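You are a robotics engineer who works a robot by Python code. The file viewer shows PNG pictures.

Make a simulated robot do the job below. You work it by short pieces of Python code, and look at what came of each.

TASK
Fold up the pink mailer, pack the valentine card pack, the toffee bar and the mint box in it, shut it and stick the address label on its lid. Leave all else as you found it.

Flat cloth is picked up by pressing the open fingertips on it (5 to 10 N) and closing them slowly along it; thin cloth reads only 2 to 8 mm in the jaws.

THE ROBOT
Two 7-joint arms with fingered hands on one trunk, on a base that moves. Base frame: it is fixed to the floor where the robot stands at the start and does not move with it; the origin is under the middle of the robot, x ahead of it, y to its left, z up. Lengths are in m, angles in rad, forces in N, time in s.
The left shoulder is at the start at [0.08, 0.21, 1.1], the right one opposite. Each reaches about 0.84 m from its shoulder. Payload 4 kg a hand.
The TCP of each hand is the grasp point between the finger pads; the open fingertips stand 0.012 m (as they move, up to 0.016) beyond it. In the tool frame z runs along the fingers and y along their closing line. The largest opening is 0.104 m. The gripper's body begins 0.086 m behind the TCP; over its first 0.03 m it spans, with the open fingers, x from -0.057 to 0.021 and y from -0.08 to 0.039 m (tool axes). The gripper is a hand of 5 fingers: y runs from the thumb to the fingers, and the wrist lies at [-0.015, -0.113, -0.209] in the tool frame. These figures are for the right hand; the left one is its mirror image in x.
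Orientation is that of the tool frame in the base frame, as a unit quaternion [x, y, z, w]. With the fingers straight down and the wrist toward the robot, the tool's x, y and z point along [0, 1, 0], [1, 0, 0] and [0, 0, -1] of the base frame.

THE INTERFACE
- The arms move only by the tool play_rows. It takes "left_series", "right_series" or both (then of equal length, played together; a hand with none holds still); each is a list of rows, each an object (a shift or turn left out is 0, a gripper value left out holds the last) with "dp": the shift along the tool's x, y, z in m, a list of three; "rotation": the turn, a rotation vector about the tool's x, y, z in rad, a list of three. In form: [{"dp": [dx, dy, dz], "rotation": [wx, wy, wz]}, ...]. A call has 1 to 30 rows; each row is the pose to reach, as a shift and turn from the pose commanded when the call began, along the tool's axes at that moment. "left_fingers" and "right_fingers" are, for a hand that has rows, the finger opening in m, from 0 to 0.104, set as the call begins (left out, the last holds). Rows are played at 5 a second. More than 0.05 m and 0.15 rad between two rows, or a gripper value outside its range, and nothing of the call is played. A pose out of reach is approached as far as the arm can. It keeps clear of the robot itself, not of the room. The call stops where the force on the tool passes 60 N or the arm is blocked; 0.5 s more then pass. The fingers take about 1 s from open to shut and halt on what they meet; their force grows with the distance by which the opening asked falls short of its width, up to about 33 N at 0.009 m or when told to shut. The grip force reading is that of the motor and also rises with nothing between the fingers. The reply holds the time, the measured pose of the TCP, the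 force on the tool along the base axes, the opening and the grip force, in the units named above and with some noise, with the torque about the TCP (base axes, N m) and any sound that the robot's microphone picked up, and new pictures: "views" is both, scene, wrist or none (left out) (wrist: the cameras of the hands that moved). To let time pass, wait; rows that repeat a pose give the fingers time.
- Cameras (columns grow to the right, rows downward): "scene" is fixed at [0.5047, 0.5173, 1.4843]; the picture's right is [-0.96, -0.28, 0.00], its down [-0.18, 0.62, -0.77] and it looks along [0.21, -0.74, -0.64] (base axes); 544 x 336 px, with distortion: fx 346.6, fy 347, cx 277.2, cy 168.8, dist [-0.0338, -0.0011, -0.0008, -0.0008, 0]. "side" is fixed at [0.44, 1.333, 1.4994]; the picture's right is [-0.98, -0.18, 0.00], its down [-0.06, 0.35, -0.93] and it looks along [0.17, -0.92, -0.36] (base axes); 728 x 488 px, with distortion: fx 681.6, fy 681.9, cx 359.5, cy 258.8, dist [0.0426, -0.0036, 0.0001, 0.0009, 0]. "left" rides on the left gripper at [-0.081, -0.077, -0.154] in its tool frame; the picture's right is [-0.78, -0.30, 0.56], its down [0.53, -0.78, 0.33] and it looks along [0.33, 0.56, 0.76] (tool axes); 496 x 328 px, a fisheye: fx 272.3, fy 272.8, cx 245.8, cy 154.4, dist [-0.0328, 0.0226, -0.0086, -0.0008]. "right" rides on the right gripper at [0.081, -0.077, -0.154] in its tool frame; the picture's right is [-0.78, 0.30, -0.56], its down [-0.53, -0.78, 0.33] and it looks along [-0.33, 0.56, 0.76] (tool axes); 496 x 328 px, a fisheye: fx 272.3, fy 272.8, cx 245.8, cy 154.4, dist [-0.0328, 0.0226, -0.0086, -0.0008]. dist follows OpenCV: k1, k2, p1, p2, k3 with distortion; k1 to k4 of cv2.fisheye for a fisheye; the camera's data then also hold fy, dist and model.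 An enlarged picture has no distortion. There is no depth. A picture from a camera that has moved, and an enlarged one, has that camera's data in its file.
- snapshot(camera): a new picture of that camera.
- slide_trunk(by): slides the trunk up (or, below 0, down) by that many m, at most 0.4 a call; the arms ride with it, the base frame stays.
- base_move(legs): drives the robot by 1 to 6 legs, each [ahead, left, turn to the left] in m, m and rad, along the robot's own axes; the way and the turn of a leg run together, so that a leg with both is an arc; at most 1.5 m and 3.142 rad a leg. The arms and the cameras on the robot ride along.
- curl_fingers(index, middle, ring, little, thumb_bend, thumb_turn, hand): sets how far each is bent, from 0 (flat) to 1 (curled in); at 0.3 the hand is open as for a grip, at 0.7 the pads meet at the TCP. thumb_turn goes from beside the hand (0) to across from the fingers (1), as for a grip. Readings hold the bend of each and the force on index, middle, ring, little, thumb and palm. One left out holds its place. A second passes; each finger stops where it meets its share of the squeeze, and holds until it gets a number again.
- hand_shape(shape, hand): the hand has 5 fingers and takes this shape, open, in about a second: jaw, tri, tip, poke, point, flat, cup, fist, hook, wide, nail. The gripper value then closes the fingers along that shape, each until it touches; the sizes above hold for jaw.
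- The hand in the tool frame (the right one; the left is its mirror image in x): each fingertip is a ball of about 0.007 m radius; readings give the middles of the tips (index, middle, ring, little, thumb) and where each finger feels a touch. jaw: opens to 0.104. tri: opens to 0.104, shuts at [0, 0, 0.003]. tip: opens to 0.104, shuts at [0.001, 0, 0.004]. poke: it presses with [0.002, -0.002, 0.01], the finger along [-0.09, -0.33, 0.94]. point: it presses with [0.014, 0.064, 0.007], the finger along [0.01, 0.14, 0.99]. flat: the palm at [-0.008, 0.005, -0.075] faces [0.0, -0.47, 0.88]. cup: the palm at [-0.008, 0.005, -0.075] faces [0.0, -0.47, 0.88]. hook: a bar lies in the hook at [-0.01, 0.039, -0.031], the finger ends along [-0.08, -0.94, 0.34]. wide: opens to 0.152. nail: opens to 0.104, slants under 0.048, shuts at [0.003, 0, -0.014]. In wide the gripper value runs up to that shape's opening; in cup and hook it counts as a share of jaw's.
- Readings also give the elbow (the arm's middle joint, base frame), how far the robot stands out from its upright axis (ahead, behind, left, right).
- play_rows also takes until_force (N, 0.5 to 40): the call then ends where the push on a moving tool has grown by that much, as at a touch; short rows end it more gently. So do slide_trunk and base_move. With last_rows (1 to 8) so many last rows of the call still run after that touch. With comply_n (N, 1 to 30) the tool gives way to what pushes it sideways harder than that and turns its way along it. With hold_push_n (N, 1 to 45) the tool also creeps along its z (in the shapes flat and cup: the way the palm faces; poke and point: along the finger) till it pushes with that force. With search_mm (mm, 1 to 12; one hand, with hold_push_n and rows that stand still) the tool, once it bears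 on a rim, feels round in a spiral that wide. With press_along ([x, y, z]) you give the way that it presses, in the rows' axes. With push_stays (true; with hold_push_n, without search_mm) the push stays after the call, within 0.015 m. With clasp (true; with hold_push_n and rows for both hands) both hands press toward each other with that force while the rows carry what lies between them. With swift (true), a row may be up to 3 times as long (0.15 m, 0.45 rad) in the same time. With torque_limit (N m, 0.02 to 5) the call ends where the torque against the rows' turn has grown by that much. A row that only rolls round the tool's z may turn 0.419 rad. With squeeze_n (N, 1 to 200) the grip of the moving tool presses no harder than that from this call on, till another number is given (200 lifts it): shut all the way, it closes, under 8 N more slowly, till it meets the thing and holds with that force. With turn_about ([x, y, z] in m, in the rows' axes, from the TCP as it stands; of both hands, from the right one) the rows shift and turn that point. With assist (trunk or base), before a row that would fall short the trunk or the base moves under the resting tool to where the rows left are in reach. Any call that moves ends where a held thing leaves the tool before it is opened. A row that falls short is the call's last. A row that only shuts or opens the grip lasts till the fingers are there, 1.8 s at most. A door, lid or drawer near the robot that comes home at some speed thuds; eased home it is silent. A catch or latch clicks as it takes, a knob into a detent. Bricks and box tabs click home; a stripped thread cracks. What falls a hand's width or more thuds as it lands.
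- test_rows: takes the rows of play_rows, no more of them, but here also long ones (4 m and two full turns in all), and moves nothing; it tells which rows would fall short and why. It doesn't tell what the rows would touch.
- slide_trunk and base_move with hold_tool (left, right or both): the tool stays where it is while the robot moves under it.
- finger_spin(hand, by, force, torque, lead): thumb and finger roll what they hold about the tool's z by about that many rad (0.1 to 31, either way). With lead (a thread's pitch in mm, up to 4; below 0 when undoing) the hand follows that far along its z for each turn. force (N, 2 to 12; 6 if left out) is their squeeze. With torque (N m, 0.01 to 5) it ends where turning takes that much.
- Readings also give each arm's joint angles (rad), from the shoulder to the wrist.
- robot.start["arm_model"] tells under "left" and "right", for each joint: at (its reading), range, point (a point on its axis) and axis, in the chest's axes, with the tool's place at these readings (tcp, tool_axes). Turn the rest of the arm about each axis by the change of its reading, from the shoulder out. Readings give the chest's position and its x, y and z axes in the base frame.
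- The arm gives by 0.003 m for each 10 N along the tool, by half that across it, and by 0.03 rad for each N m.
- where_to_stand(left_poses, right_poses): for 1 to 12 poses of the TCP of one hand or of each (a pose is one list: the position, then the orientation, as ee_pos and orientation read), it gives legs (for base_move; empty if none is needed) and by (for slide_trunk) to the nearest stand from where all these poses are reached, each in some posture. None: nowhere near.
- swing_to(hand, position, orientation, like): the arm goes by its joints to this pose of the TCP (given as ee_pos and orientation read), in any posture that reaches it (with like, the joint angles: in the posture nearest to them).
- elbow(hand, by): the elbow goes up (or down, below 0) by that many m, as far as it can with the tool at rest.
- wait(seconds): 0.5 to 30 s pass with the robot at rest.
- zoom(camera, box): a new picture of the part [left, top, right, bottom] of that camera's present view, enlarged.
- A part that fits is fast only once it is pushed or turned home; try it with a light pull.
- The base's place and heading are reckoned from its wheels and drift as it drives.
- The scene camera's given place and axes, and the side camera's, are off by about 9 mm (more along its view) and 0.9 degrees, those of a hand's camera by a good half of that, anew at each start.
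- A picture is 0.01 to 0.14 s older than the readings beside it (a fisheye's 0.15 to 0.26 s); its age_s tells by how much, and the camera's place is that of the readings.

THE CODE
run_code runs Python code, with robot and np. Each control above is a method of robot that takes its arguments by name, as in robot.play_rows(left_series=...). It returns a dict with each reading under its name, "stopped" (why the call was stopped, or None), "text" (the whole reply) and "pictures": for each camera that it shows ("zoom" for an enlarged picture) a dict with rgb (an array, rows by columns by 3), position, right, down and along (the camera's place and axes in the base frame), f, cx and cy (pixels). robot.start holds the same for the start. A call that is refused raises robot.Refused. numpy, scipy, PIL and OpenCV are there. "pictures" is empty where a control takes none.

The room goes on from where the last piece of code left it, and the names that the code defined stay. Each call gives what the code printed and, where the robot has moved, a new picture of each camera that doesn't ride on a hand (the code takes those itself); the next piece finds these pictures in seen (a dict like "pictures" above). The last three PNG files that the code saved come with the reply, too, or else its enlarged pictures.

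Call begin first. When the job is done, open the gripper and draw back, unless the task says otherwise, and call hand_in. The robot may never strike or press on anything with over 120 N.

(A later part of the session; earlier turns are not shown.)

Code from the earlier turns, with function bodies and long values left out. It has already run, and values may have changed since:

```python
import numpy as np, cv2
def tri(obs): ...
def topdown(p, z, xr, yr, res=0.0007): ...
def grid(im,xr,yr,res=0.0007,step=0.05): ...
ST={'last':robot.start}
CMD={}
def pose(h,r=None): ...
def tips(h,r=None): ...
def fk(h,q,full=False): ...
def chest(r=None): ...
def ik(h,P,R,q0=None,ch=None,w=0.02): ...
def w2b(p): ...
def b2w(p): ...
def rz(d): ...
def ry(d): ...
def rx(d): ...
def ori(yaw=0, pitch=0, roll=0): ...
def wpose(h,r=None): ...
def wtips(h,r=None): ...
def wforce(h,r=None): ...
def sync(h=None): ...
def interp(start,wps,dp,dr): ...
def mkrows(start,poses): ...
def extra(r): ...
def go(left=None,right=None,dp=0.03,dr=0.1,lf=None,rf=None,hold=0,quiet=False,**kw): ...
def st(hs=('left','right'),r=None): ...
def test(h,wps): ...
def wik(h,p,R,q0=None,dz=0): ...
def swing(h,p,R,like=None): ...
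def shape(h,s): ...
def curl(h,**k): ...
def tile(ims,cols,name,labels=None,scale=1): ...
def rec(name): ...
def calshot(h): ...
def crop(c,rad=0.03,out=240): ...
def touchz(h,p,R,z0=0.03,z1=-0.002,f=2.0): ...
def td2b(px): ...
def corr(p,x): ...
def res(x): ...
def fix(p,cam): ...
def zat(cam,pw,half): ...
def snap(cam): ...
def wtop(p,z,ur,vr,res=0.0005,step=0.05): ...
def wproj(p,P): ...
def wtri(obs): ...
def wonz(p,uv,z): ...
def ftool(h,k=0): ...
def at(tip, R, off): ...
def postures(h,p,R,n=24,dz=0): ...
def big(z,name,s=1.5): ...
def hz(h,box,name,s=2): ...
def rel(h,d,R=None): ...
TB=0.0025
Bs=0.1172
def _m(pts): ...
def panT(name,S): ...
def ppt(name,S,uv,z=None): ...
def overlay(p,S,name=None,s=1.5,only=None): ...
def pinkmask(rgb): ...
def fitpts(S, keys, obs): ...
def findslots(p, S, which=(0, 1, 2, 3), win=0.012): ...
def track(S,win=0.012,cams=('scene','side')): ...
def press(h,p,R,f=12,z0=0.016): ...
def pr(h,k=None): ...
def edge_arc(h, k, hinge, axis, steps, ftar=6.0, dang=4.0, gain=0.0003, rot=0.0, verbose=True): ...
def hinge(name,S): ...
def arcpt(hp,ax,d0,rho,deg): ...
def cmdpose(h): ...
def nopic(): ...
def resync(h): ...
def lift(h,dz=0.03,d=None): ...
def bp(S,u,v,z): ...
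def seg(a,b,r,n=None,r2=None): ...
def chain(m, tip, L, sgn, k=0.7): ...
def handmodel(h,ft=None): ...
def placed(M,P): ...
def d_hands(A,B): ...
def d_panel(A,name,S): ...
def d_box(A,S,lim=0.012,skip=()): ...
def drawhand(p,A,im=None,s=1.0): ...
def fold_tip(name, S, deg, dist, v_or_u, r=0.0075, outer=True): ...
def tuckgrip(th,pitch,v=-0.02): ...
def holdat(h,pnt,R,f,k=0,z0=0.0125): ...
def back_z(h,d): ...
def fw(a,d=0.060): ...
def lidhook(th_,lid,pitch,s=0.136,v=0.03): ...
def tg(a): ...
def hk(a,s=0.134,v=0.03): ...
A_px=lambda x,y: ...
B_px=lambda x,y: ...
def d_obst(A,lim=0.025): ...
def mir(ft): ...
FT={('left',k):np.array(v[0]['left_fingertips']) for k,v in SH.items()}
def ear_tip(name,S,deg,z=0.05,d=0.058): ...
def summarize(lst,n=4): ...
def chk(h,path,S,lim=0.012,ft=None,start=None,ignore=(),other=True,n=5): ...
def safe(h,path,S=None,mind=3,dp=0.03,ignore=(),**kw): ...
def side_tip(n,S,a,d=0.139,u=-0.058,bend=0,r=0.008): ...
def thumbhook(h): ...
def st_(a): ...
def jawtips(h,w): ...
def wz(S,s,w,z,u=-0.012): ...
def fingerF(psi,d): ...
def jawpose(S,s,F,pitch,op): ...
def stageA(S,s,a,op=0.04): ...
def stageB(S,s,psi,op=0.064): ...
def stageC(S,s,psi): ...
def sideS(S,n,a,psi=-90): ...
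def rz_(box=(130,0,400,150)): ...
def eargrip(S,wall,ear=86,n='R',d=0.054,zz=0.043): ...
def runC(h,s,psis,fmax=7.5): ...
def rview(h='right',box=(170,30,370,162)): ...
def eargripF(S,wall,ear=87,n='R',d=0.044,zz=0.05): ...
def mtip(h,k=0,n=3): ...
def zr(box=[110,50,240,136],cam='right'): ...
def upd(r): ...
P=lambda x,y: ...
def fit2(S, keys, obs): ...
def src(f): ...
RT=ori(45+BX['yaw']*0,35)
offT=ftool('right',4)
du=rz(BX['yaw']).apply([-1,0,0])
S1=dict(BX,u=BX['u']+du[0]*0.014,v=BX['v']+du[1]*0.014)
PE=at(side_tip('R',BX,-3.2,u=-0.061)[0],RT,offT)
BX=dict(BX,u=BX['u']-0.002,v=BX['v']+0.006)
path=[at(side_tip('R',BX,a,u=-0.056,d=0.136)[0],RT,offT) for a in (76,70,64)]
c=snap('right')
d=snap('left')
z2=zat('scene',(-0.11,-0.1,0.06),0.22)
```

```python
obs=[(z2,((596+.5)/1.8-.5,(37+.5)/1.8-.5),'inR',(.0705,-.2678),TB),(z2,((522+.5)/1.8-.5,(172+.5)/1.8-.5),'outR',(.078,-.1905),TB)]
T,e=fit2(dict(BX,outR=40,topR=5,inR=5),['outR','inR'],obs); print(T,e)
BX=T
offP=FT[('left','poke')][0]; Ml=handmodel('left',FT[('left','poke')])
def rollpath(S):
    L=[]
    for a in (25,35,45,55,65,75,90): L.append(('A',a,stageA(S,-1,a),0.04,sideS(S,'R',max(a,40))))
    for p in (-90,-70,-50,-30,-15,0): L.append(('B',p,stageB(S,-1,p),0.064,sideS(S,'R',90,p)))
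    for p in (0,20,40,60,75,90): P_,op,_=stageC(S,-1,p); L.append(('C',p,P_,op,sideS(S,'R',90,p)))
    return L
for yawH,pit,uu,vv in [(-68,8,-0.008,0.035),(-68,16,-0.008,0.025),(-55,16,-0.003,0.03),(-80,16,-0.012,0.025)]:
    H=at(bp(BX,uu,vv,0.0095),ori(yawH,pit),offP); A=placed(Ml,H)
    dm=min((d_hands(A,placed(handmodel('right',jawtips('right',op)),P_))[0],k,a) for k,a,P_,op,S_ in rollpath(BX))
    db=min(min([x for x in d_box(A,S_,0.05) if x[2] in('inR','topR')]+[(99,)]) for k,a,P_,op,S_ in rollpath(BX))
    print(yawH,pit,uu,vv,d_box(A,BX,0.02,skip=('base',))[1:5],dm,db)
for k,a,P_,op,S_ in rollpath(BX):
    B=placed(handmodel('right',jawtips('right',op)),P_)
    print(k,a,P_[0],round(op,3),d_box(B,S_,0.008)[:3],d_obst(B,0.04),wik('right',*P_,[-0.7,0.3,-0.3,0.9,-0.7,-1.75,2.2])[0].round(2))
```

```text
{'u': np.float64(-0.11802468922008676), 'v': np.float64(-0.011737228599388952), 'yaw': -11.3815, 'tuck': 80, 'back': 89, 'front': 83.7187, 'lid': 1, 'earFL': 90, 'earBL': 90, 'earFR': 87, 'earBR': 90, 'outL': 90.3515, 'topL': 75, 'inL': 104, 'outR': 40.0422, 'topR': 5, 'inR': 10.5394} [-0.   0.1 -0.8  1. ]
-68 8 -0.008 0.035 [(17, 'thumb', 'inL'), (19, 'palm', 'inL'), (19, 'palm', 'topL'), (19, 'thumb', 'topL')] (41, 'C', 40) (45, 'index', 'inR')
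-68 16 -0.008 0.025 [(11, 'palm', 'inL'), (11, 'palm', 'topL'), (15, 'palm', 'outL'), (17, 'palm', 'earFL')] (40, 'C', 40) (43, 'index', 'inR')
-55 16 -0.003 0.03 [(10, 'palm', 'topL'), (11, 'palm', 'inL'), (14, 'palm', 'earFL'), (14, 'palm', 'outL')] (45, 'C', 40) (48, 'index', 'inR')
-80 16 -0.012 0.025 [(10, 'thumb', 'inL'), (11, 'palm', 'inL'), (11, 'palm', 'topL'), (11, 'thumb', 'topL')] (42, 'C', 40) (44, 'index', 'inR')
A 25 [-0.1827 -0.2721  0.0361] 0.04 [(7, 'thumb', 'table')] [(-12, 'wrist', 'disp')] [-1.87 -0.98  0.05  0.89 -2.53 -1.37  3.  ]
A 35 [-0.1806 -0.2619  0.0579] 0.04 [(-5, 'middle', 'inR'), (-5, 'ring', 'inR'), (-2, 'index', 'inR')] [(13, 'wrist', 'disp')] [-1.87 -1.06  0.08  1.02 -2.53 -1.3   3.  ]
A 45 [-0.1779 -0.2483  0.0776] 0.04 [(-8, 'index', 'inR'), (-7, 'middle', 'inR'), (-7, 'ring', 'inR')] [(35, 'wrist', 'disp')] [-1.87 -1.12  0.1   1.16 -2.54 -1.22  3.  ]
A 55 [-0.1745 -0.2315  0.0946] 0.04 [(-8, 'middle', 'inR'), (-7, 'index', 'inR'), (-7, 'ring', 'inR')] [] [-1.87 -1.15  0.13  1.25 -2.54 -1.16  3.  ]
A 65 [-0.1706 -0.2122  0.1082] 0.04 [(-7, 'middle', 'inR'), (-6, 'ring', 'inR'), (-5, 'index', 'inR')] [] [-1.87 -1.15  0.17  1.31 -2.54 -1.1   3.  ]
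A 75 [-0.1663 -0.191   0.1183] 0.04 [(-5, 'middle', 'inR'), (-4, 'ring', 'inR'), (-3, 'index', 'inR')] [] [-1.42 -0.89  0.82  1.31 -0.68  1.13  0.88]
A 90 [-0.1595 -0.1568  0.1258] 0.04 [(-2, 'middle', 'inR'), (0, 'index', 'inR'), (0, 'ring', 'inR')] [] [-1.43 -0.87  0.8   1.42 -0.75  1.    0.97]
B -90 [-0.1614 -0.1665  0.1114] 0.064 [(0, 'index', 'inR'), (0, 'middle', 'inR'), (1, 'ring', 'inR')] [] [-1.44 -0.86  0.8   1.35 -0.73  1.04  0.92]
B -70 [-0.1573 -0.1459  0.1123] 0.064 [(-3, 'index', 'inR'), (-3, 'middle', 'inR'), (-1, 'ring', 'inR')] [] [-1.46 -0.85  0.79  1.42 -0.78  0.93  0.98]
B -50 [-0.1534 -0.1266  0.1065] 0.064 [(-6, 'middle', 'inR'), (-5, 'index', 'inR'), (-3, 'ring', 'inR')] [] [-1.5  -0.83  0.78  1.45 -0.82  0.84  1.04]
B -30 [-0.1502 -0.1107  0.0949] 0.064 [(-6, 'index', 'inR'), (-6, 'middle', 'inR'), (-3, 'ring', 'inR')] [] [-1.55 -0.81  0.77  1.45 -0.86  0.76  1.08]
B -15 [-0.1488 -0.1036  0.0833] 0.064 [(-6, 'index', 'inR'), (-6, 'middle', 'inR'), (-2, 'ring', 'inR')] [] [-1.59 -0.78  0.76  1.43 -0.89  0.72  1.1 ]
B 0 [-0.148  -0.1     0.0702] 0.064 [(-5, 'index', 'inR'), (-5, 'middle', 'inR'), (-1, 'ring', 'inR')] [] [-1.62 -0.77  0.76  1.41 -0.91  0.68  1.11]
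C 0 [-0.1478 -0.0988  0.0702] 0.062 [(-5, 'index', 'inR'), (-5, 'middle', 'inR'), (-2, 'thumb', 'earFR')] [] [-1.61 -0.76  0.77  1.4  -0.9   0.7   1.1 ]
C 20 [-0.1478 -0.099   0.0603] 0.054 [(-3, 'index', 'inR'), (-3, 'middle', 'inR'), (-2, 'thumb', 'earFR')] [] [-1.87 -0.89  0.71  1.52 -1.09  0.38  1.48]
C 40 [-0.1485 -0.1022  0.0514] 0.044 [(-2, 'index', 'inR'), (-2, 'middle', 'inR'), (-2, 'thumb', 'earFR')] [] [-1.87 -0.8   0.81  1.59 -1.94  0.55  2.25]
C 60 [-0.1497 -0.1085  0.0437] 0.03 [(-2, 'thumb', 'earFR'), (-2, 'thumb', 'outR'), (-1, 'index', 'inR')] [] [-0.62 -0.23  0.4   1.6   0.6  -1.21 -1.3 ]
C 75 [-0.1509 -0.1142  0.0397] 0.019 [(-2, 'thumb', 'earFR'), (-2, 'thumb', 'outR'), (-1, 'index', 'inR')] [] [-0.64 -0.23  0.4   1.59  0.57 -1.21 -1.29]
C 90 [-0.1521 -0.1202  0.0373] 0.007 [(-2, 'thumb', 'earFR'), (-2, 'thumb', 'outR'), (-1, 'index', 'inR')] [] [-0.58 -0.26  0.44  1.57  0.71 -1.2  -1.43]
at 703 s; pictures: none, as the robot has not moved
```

```python
lift('left',0.022); go(left=CMD['left'],hold=2); print(ftool('left',0))
RH=ori(-68,12)
H=at(bp(BX,-0.008,0.022,0.025),RH,offP); print(chk('left',H,BX,lim=0.02))
go(left=H,dp=0.02)
holdat('left',bp(BX,-0.008,0.022,0),RH,14)
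dv=rz(BX['yaw']).apply([0,1,0])
PA=stageA(BX,-1,46); PS=(PA[0]-dv*0.035,PA[1]); PU=(PS[0]+[-0.07,0,0.05],PS[1])
print(d_obst(placed(handmodel('right',jawtips('right',0.04)),PS),0.06),d_box(placed(handmodel('right',jawtips('right',0.04)),PS),BX,0.03))
full=[PU,PS]+[x[2] for x in rollpath(BX)[2:]]
print(test('right',full)); st()
```

```text
[-0.002   0.001   0.0028]
[(13, 'index', 'base'), (15, 'index', 'table')]
l [-0.1216  0.011   0.0094] F [ 2.6 -0.5 12.8] [12.8, 0.0, 0.0, 0.0, 0.0, 0.0] [-0.0061, 0.002, 0.0114]
[(33, 'thumb', 'disp')] [(26, 'middle', 'inR'), (28, 'ring', 'inR'), (29, 'index', 'inR')]
every row is in reach
right fingertips at the last pose, as now bent (base frame): [[0.577, -0.145, 0.889], [0.593, -0.145, 0.885], [0.606, -0.154, 0.894], [0.617, -0.16, 0.901], [0.572, -0.165, 0.854]]
left t 708.9 p [-0.1189  0.0123  0.0121] err [0. 0. 0.] rerr [0. 0. 0.] F [ 2.6 -0.5 12.8] w 0.0 ff [12.8, 0.0, 0.0, 0.0, 0.0, 0.0] q [1.145, 0.625, -2.342, 1.333, 1.609, -0.188, -1.203]
    left_touch [[-0.0061, 0.002, 0.0114], None, None, None, None]
right t 708.9 p [-0.2543 -0.1578  0.1447] err [ 0.1  0.4 -0.5] rerr [-0.001  0.002  0.004] F [ 0.3 -0.5 -0.6] w 0.0245 ff [0.0, 0.0, 0.0, 0.0, 0.1, 0.0] q [0.227, -0.848, 0.391, 1.754, 1.703, -1.33, -2.128]
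at 709 s; pictures: scene, side
```

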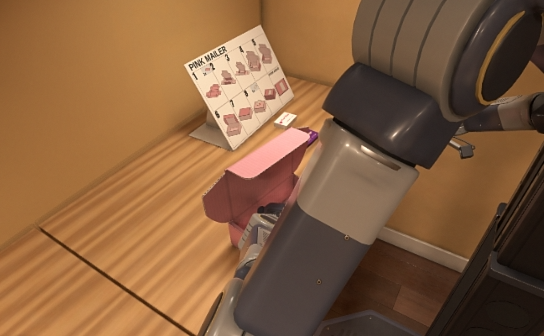

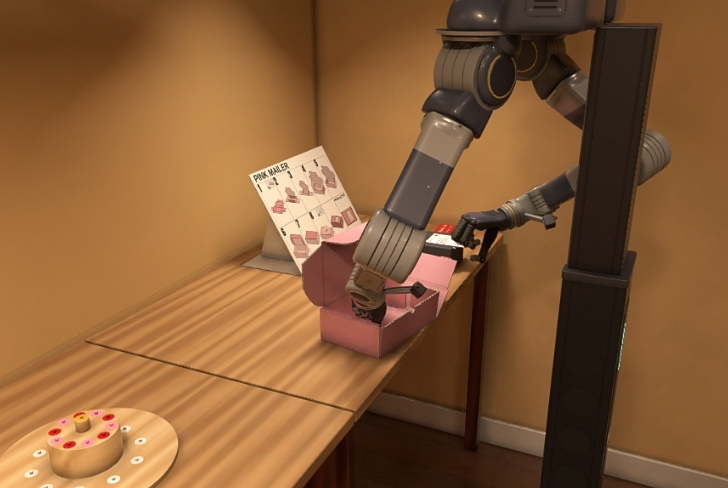

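```python
P1=(np.array([-0.29,-0.23,0.16]),ori(60,38))
go(right=P1); shape('right','jaw'); go(right=CMD['right'],rf=0.04,hold=4,squeeze_n=200)
print(chk('right',[PU,PS],BX,lim=0.025))
go(right=[PU],dp=0.025); print(b2w(ST['last']['right_elbow']))
r=go(right=PS,dp=0.012,until_force=4); st('right'); print(b2w(ST['last']['right_elbow']))
z2=zat('side',(-0.13,-0.15,0.08),0.28); overlay(z2,BX,'a.png',1.6); big(snap('right'),'b.png',1.6)
```

```text
[]
[-0.5073 -0.3631  0.3657]
right t 720.2 p [-0.184  -0.2829  0.0798] err [ 0.5 -1.9  0.3] rerr [-0.     0.001  0.001] F [-0.1  0.1  0.4] w 0.0414 ff [0.1, 0.0, 0.0, 0.1, 0.0, 0.0] q [-1.33, -0.595, 1.382, 0.862, 1.936, -1.703, -2.309]
[-0.4318 -0.3792  0.3432]
at 720 s; pictures: scene, side, a.png, b.png
```

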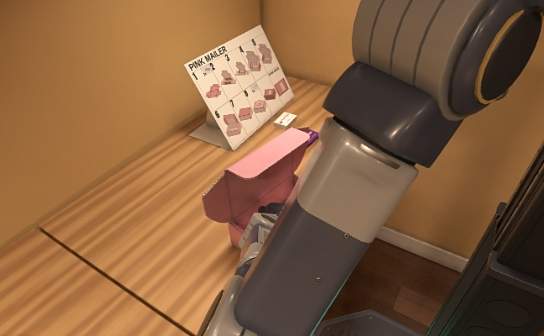

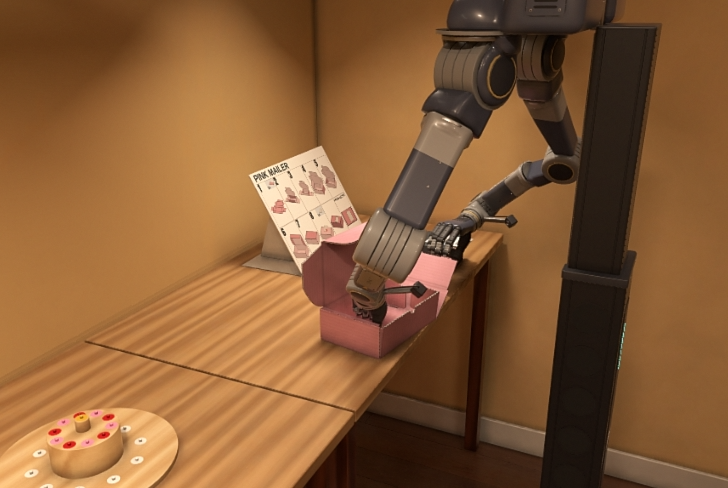

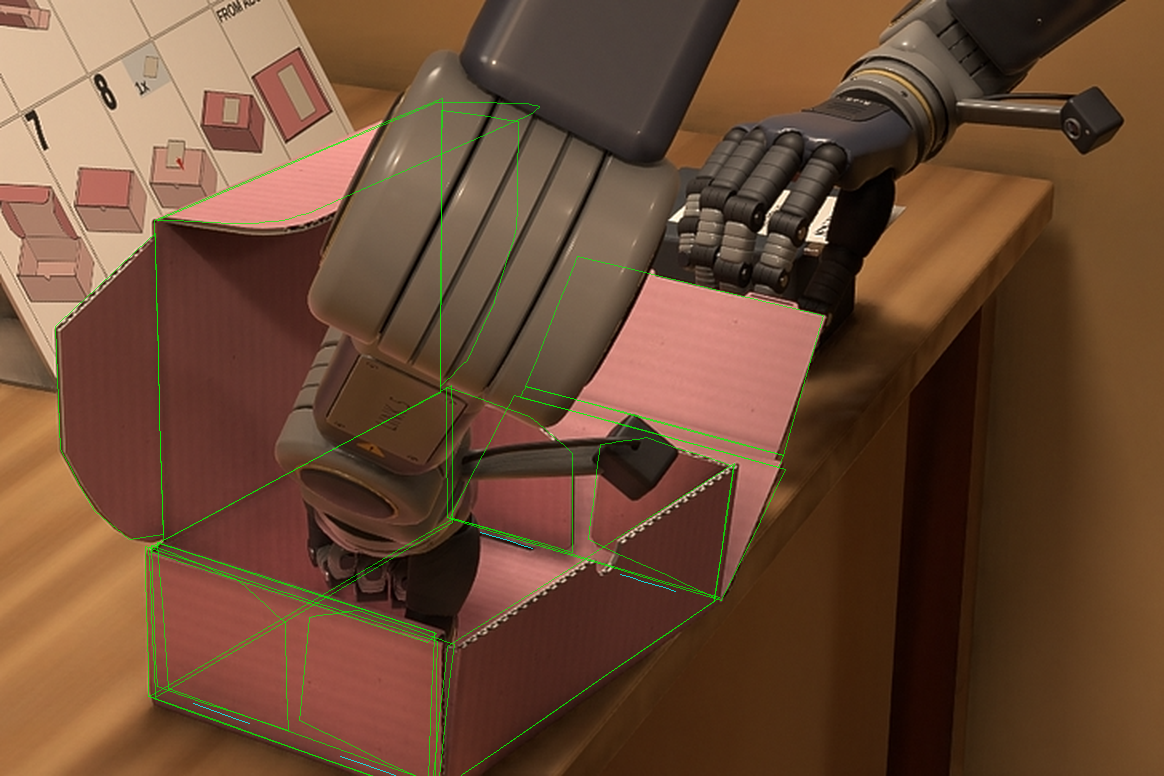

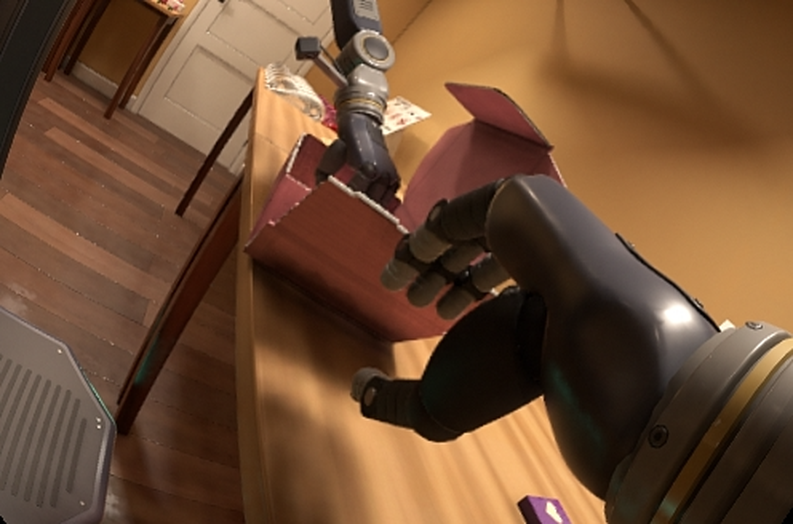

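```python
def prb(): 
    r=ST['last']; print('R',np.round(wforce('right'),1),r['right_finger forces'],'L',np.round(wforce('left'),1),wtips('left')[0])
for aa in ([46,55,65],[75,83,90]):
    r=go(right=[stageA(BX,-1,a) for a in aa],dp=0.008); prb()
    if r['stopped'] or np.linalg.norm(wforce('right'))>5: raise SystemExit
r=go(right=[stageB(BX,-1,-85)],rf=0.064,dp=0.004); prb()
r=go(right=[stageB(BX,-1,p) for p in (-75,-65)],dp=0.006); prb()
z2=zat('side',(-0.13,-0.1,0.08),0.18); big(z2,'a.png',1.6); big(snap('right'),'b.png',1.6); big(snap('left'),'c.png',1.6)
```

```text
R [-0.7 -0.2 -1. ] [0.0, 0.5, 0.1, 0.1, 0.1, 0.1] L [-1.4 -2.  14.7] [-0.1271  0.0167  0.0111]
R [-0.4 -1.1 -0.2] [0.0, 0.5, 0.0, 0.0, 0.0, 0.0] L [-1.1 -0.8 14.6] [-0.1272  0.0168  0.0113]
R [-0.5 -0.5 -0.7] [0.1, 0.5, 0.0, 0.1, 0.1, 0.1] L [-0.8 -0.4 14.4] [-0.1264  0.0179  0.0097]
R [ 0.2 -2.5  0.8] [2.1, 0.0, 0.0, 0.1, 0.0, 0.0] L [-2.5 -1.2 15.2] [-0.1254  0.0176  0.0107]
at 728 s; pictures: scene, side, a.png, b.png, c.png
```

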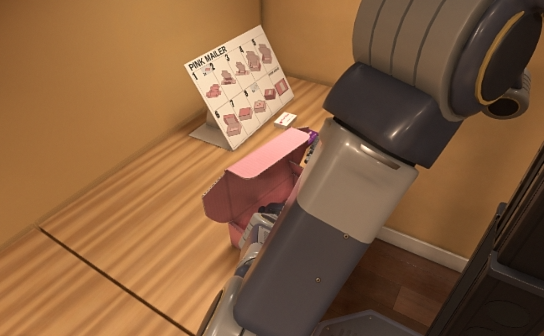

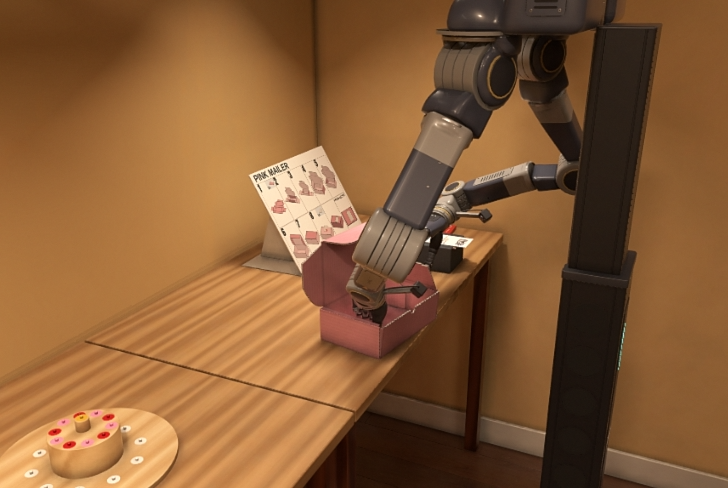

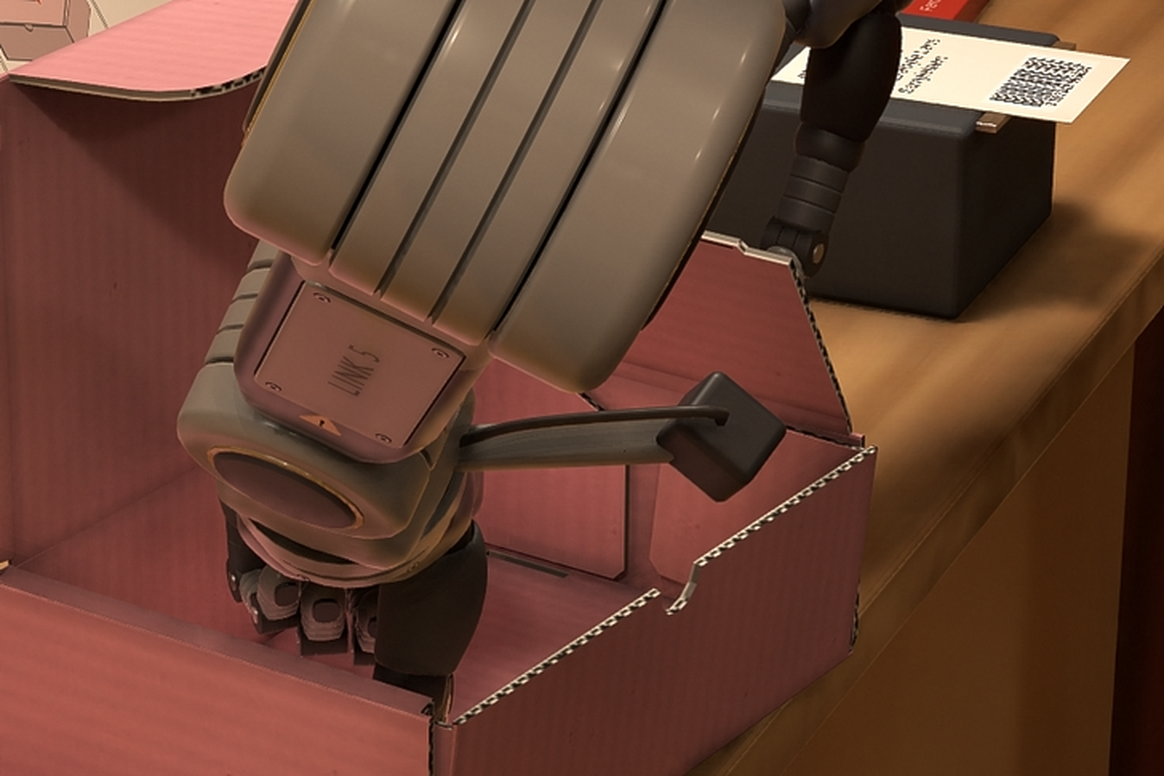

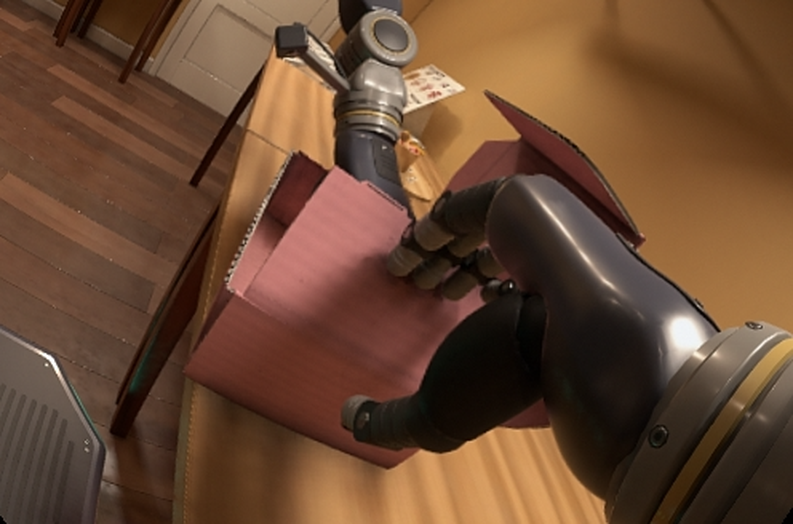

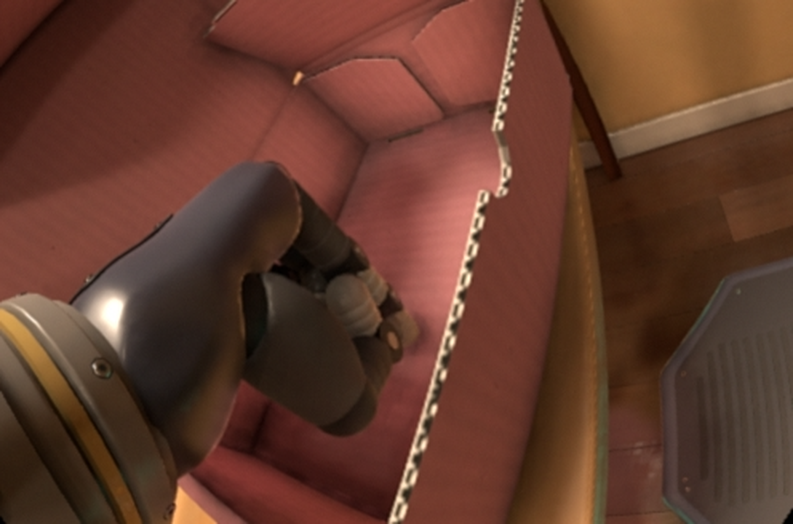

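```python
for pp in ([-55,-45],[-35,-25],[-15,-7],[0]):
    r=go(right=[stageB(BX,-1,p) for p in pp],dp=0.005); prb()
    if r['stopped'] or np.linalg.norm(wforce('right'))>7: break
z2=zat('side',(-0.13,-0.1,0.08),0.18); big(z2,'a.png',1.6); big(snap('right'),'b.png',1.6); big(snap('left'),'c.png',1.6)
```

```text
R [-0.5 -2.1  1.2] [2.1, 0.0, 0.0, 0.1, 0.0, 0.1] L [-1.5 -0.4 15.3] [-0.1255  0.0177  0.0107]
R [-0.3 -1.4  0.9] [0.0, 1.6, 0.0, 0.1, 0.0, 0.0] L [-1.8 -1.3 13.6] [-0.1268  0.0174  0.0115]
R [-0.1  0.5  0.7] [0.1, 1.4, 0.0, 0.0, 0.0, 0.1] L [ 0.1 -3.7 12.2] [-0.1276  0.017   0.011 ]
R [-0.8 -0.   2.2] [0.0, 1.7, 0.0, 0.0, 0.2, 0.0] L [ 0.  -2.8 12.8] [-0.1277  0.0172  0.0112]
at 733 s; pictures: scene, side, a.png, b.png, c.png
```

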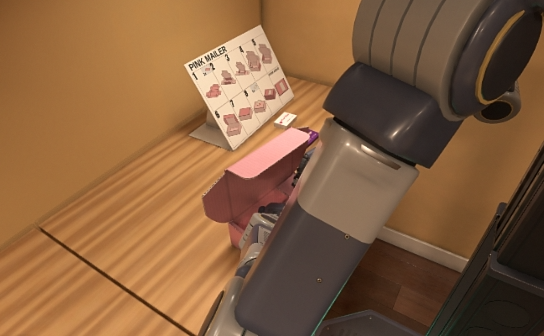

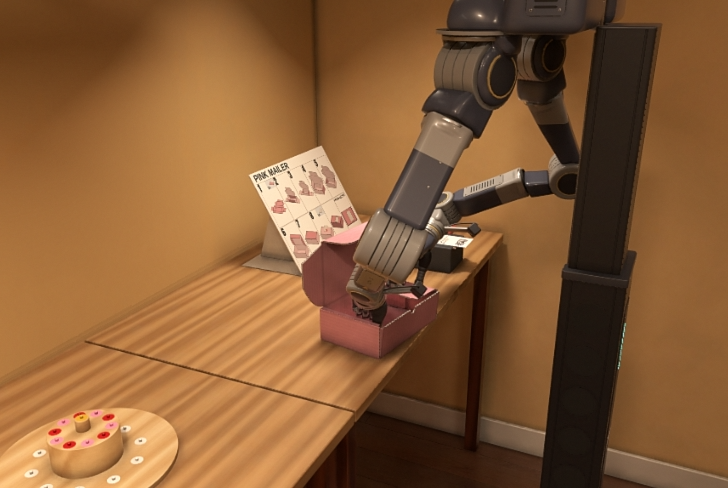

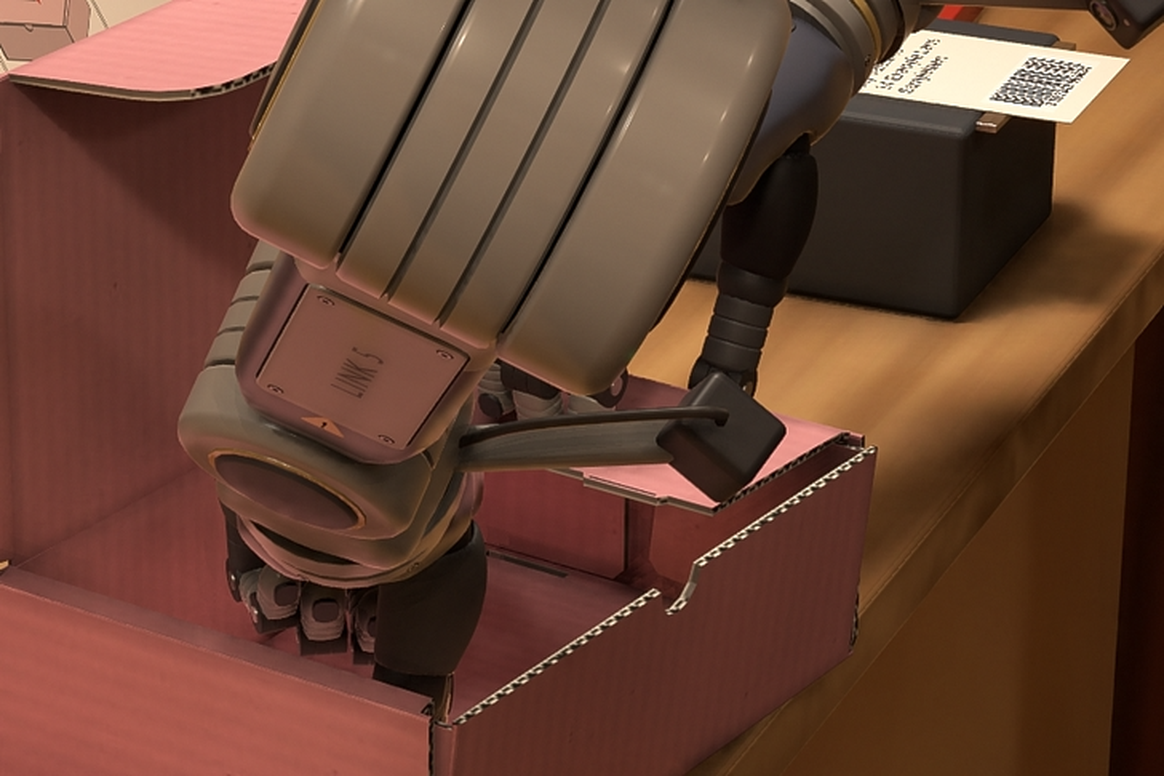

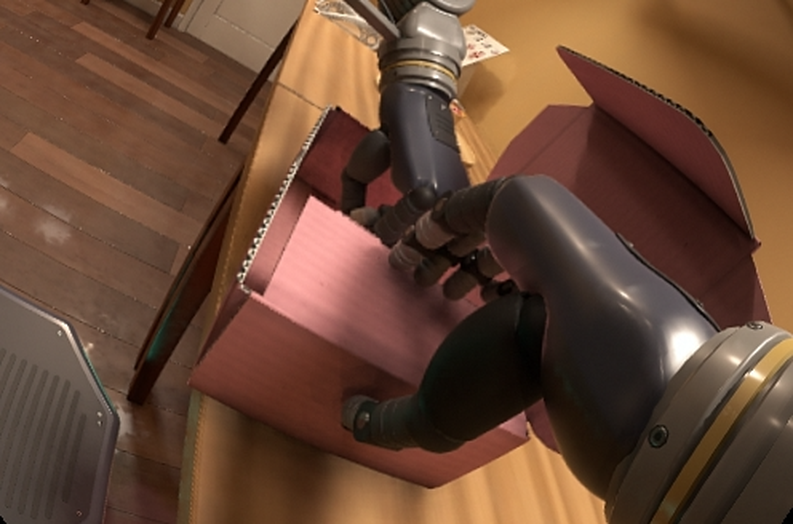

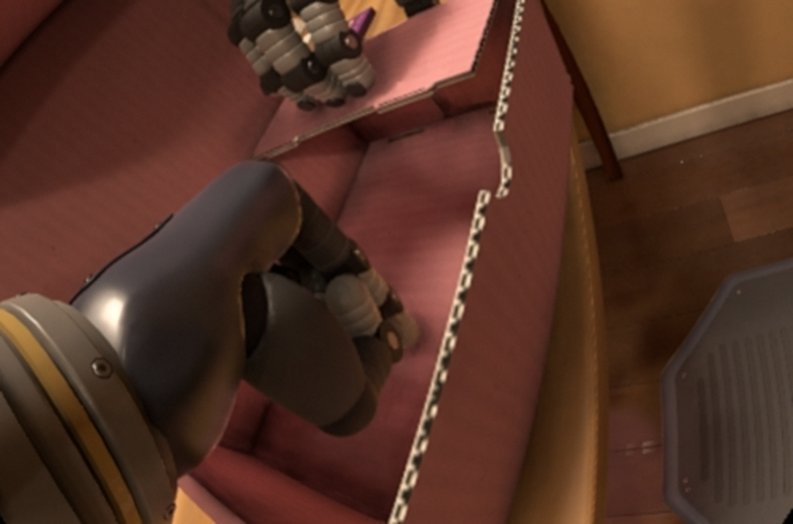

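```python
s=1.6
obs=[(z2,P(877,448),'front',(-.149,-.115),0),(z2,P(454,727),'front',(-.149,.115),0),(z2,P(431,712),'outL',(-.078,.1905),0),(z2,P(864,437),'outR',(-.078,-.1905),0),(z2,P(854,652),'outR',(-.078,-Bs),0),(z2,P(713,513),'inR',(-.0705,-.2678),TB/2),(z2,P(838,433),'inR',(-.074,-.197),0)]
T,e=fit2(sideS(BX,'R',90,0),['u','v','outR','topR','inR','front'],obs); print(T,e)
ok=runC('right',-1,[5,12,20,28,36,44])
z3=zat('side',(-0.13,-0.1,0.08),0.18); big(z3,'a.png',1.6); big(snap('left'),'c.png',1.6)
```

```text
{'u': -0.1192, 'v': -0.0132, 'yaw': -11.3815, 'tuck': 80, 'back': 89, 'front': 83.9918, 'lid': 1, 'earFL': 90, 'earBL': 90, 'earFR': 87, 'earBR': 90, 'outL': 90.3515, 'topL': 75, 'inL': 104, 'outR': 91.2868, 'topR': 73.2849, 'inR': 15.85} [ 1.6 -0.2 -1.1 -1.2 -2.3  1.2  0.4 -0.   1.8 -0.3 -1.6 -0.   1.2 -0. ]
5 0.06 0.0607 [-0.7 -2.8  2.3] [0.6, 1.0, 0.0, 0.1, 4.3, 0.1] [ 0.2 -3.1 14.4]
12 0.057 0.0576 [-0.1 -1.9  2.2] [0.3, 1.1, 0.1, 0.0, 2.4, 0.0] [ 0.6 -1.4 14.5]
20 0.054 0.0536 [-0.4 -3.2  1.9] [0.5, 1.1, 0.1, 0.1, 3.6, 0.0] [-0.1 -0.9 15.5]
28 0.05 0.0498 [-0.1 -2.5  4.4] [0.6, 1.5, 0.1, 0.0, 4.2, 0.0] [-0.2 -0.8 14.1]
36 0.046 0.0465 [-0.7 -3.   2.6] [0.9, 1.4, 0.2, 0.0, 5.2, 0.1] [ 0.1 -0.5 14.6]
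44 0.042 0.0401 [-1.6 -3.   5. ] [0.1, 1.9, 0.0, 0.0, 4.5, 0.0] [-0.1 -0.5 14.9]
at 739 s; pictures: scene, side, a.png, c.png
```

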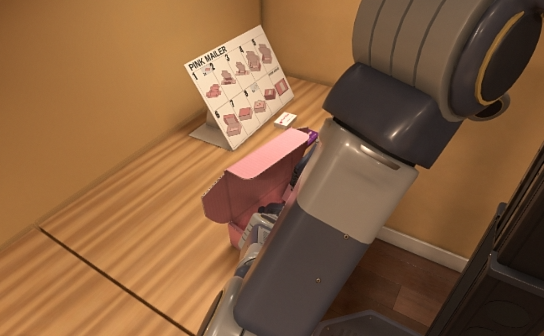

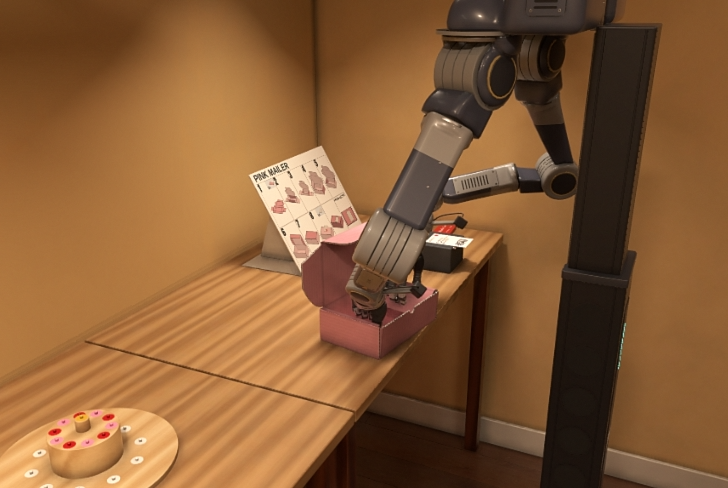

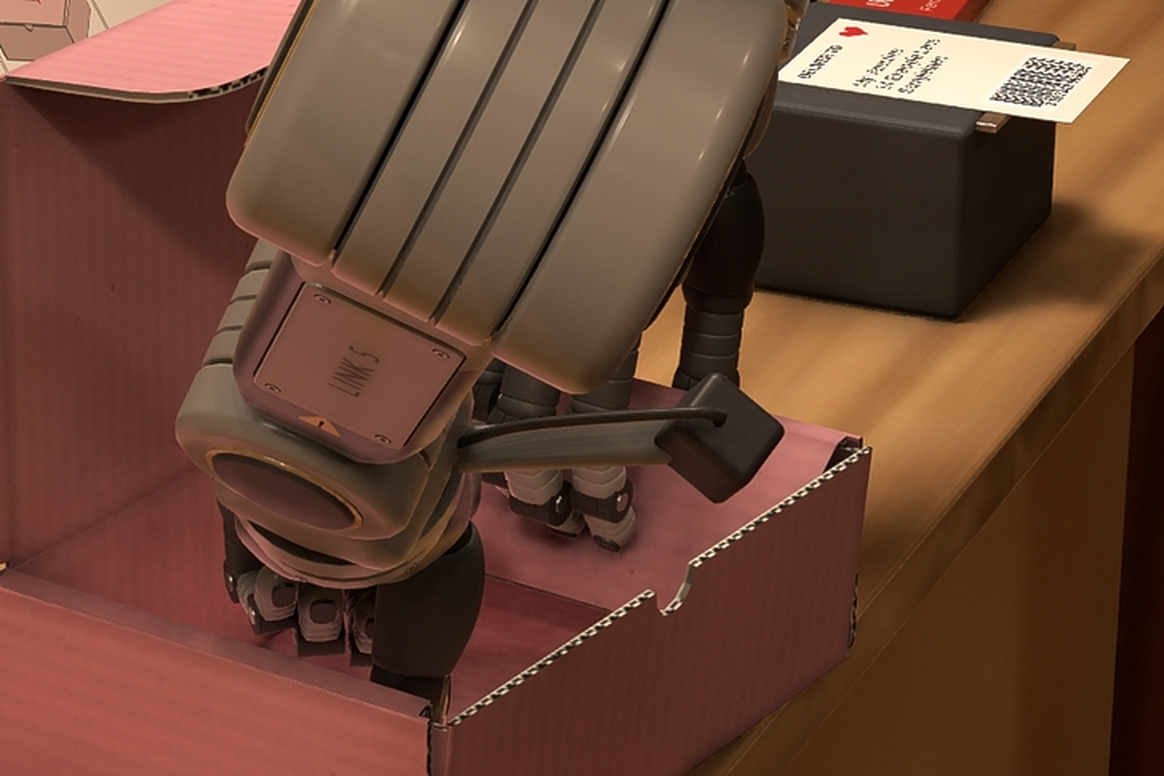

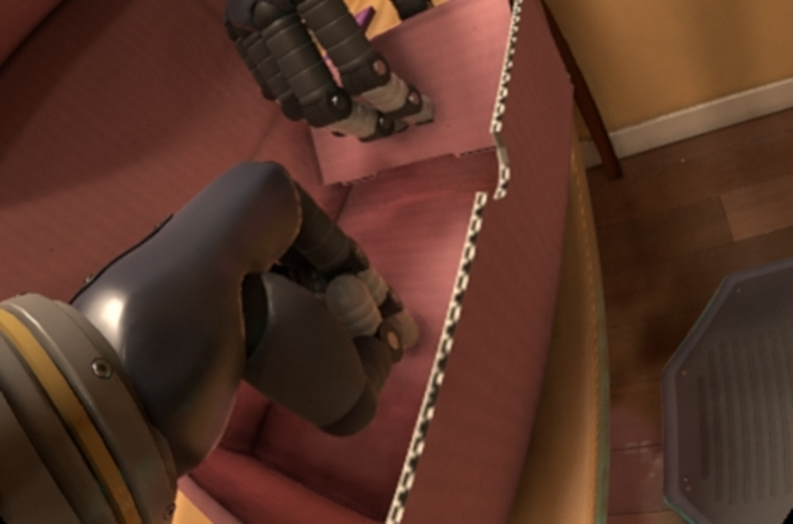

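```python
BX=dict(BX,v=BX['v']-0.0008)
ok=runC('right',-1,[52,60,66,72,77,82,86],fmax=9)
z3=zat('side',(-0.17,-0.1,0.05),0.12); big(z3,'a.png',1.6); z4=zr([130,0,330,132],'left'); big(z4,'c.png',2.0)
```

```text
52 0.036 0.0335 [-0.6 -3.4  4.6] [0.6, 1.1, 0.2, 0.0, 4.0, 0.0] [-0.  -1.5 15.3]
60 0.03 0.0304 [-2.2 -4.   5.1] [1.3, 0.4, 0.8, 0.0, 6.4, 0.1] [ 0.5 -0.9 13.2]
66 0.026 0.0248 [-1.1 -5.9  5.4] [1.8, 0.5, 0.4, 0.0, 8.8, 0.0] [ 0.9 -1.9 12.5]
72 0.021 0.0233 [-1.4 -3.2  5. ] [3.5, 1.8, 1.7, 0.1, 10.5, 0.0] [-1.2 -0.1 14.2]
77 0.017 0.0227 [-1.6 -2.6  8.4] [4.2, 2.6, 2.7, 0.0, 12.0, 0.0] [ 0.3 -1.5 14.2]
82 0.013 0.023 [-0.8 -1.2  8.1] [4.2, 2.4, 3.0, 0.1, 10.8, 0.0] [-0.2 -1.8 14. ]
86 0.01 0.0225 [-0.5  0.7  8.3] [4.5, 3.4, 3.0, 0.0, 11.0, 0.1] [ 0.2 -1.1 14.6]
at 746 s; pictures: scene, side, a.png, c.png
```

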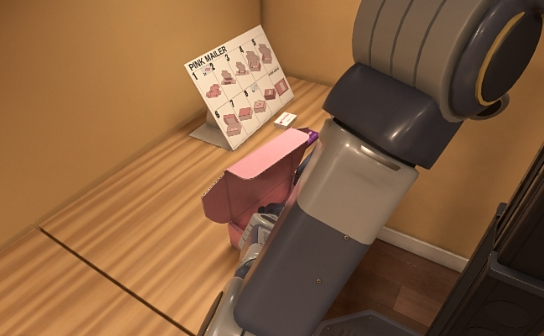

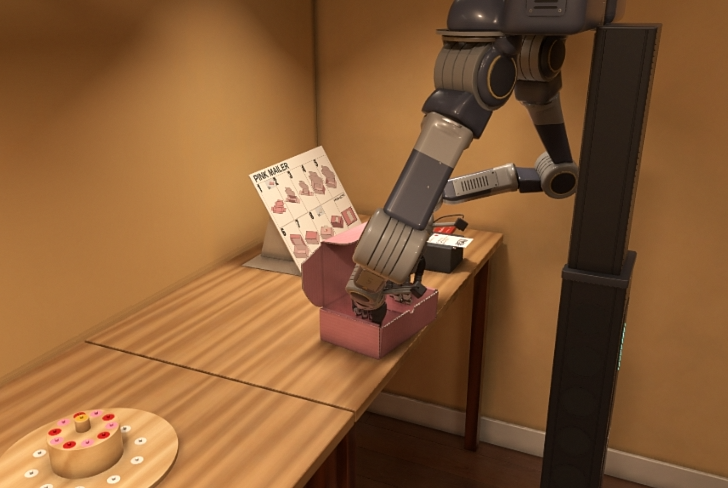

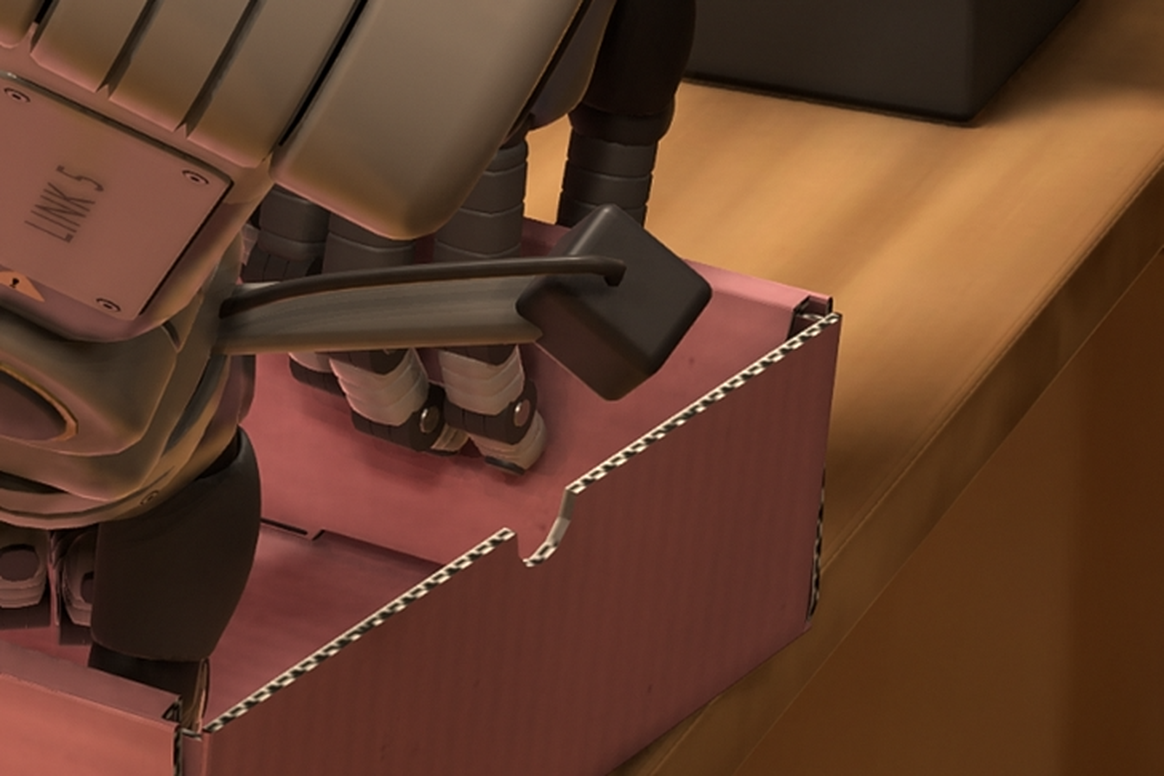

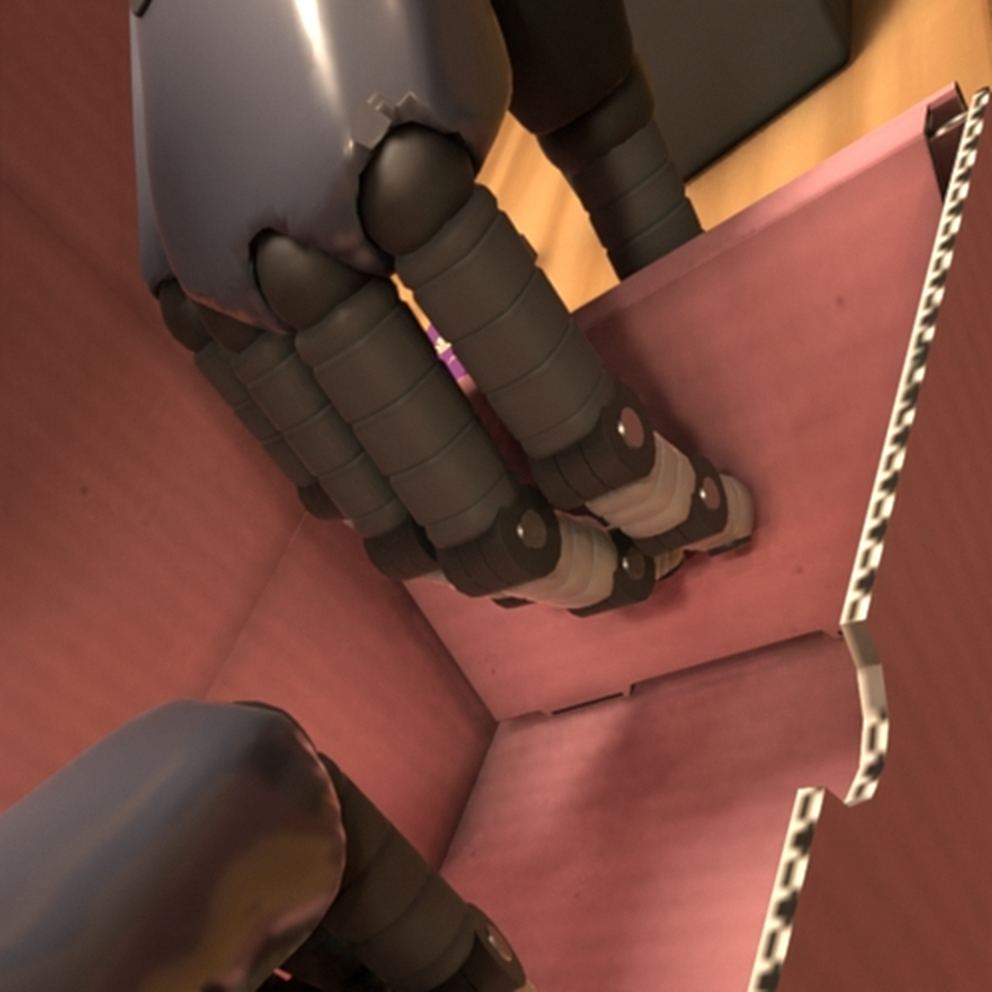

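```python
r=go(right=rel('right',[0,0,0.003]),dp=0.002,hold=2); prb(); print(r['right_width'])
for sq in (22,33):
    r=go(right=CMD['right'],rf=0.0,hold=6,squeeze_n=sq); prb(); print(r['right_width'],r['right_grasp_force'])
    if r['right_width']<0.009: break
z3=zat('side',(-0.17,-0.1,0.05),0.12); big(z3,'a.png',1.6); z4=zr([130,0,330,132],'left'); big(z4,'c.png',2.0)
```

```text
R [-0.1  0.8  4.3] [4.3, 3.0, 2.9, 0.0, 10.1, 0.0] L [-0.2 -0.5 13.8] [-0.1283  0.019   0.0099]
0.0211
R [-0.4 -0.6  3.8] [8.0, 5.4, 2.3, 0.0, 16.4, 0.0] L [-0.7 -1.  14.8] [-0.128   0.0187  0.0099]
0.0194 22.0
R [ 0.7 -2.8  2.1] [13.7, 6.7, 3.1, 0.0, 26.2, 0.1] L [-1.3 -0.  14.7] [-0.1282  0.0198  0.0101]
0.0104 32.7
at 750 s; pictures: scene, side, a.png, c.png
```

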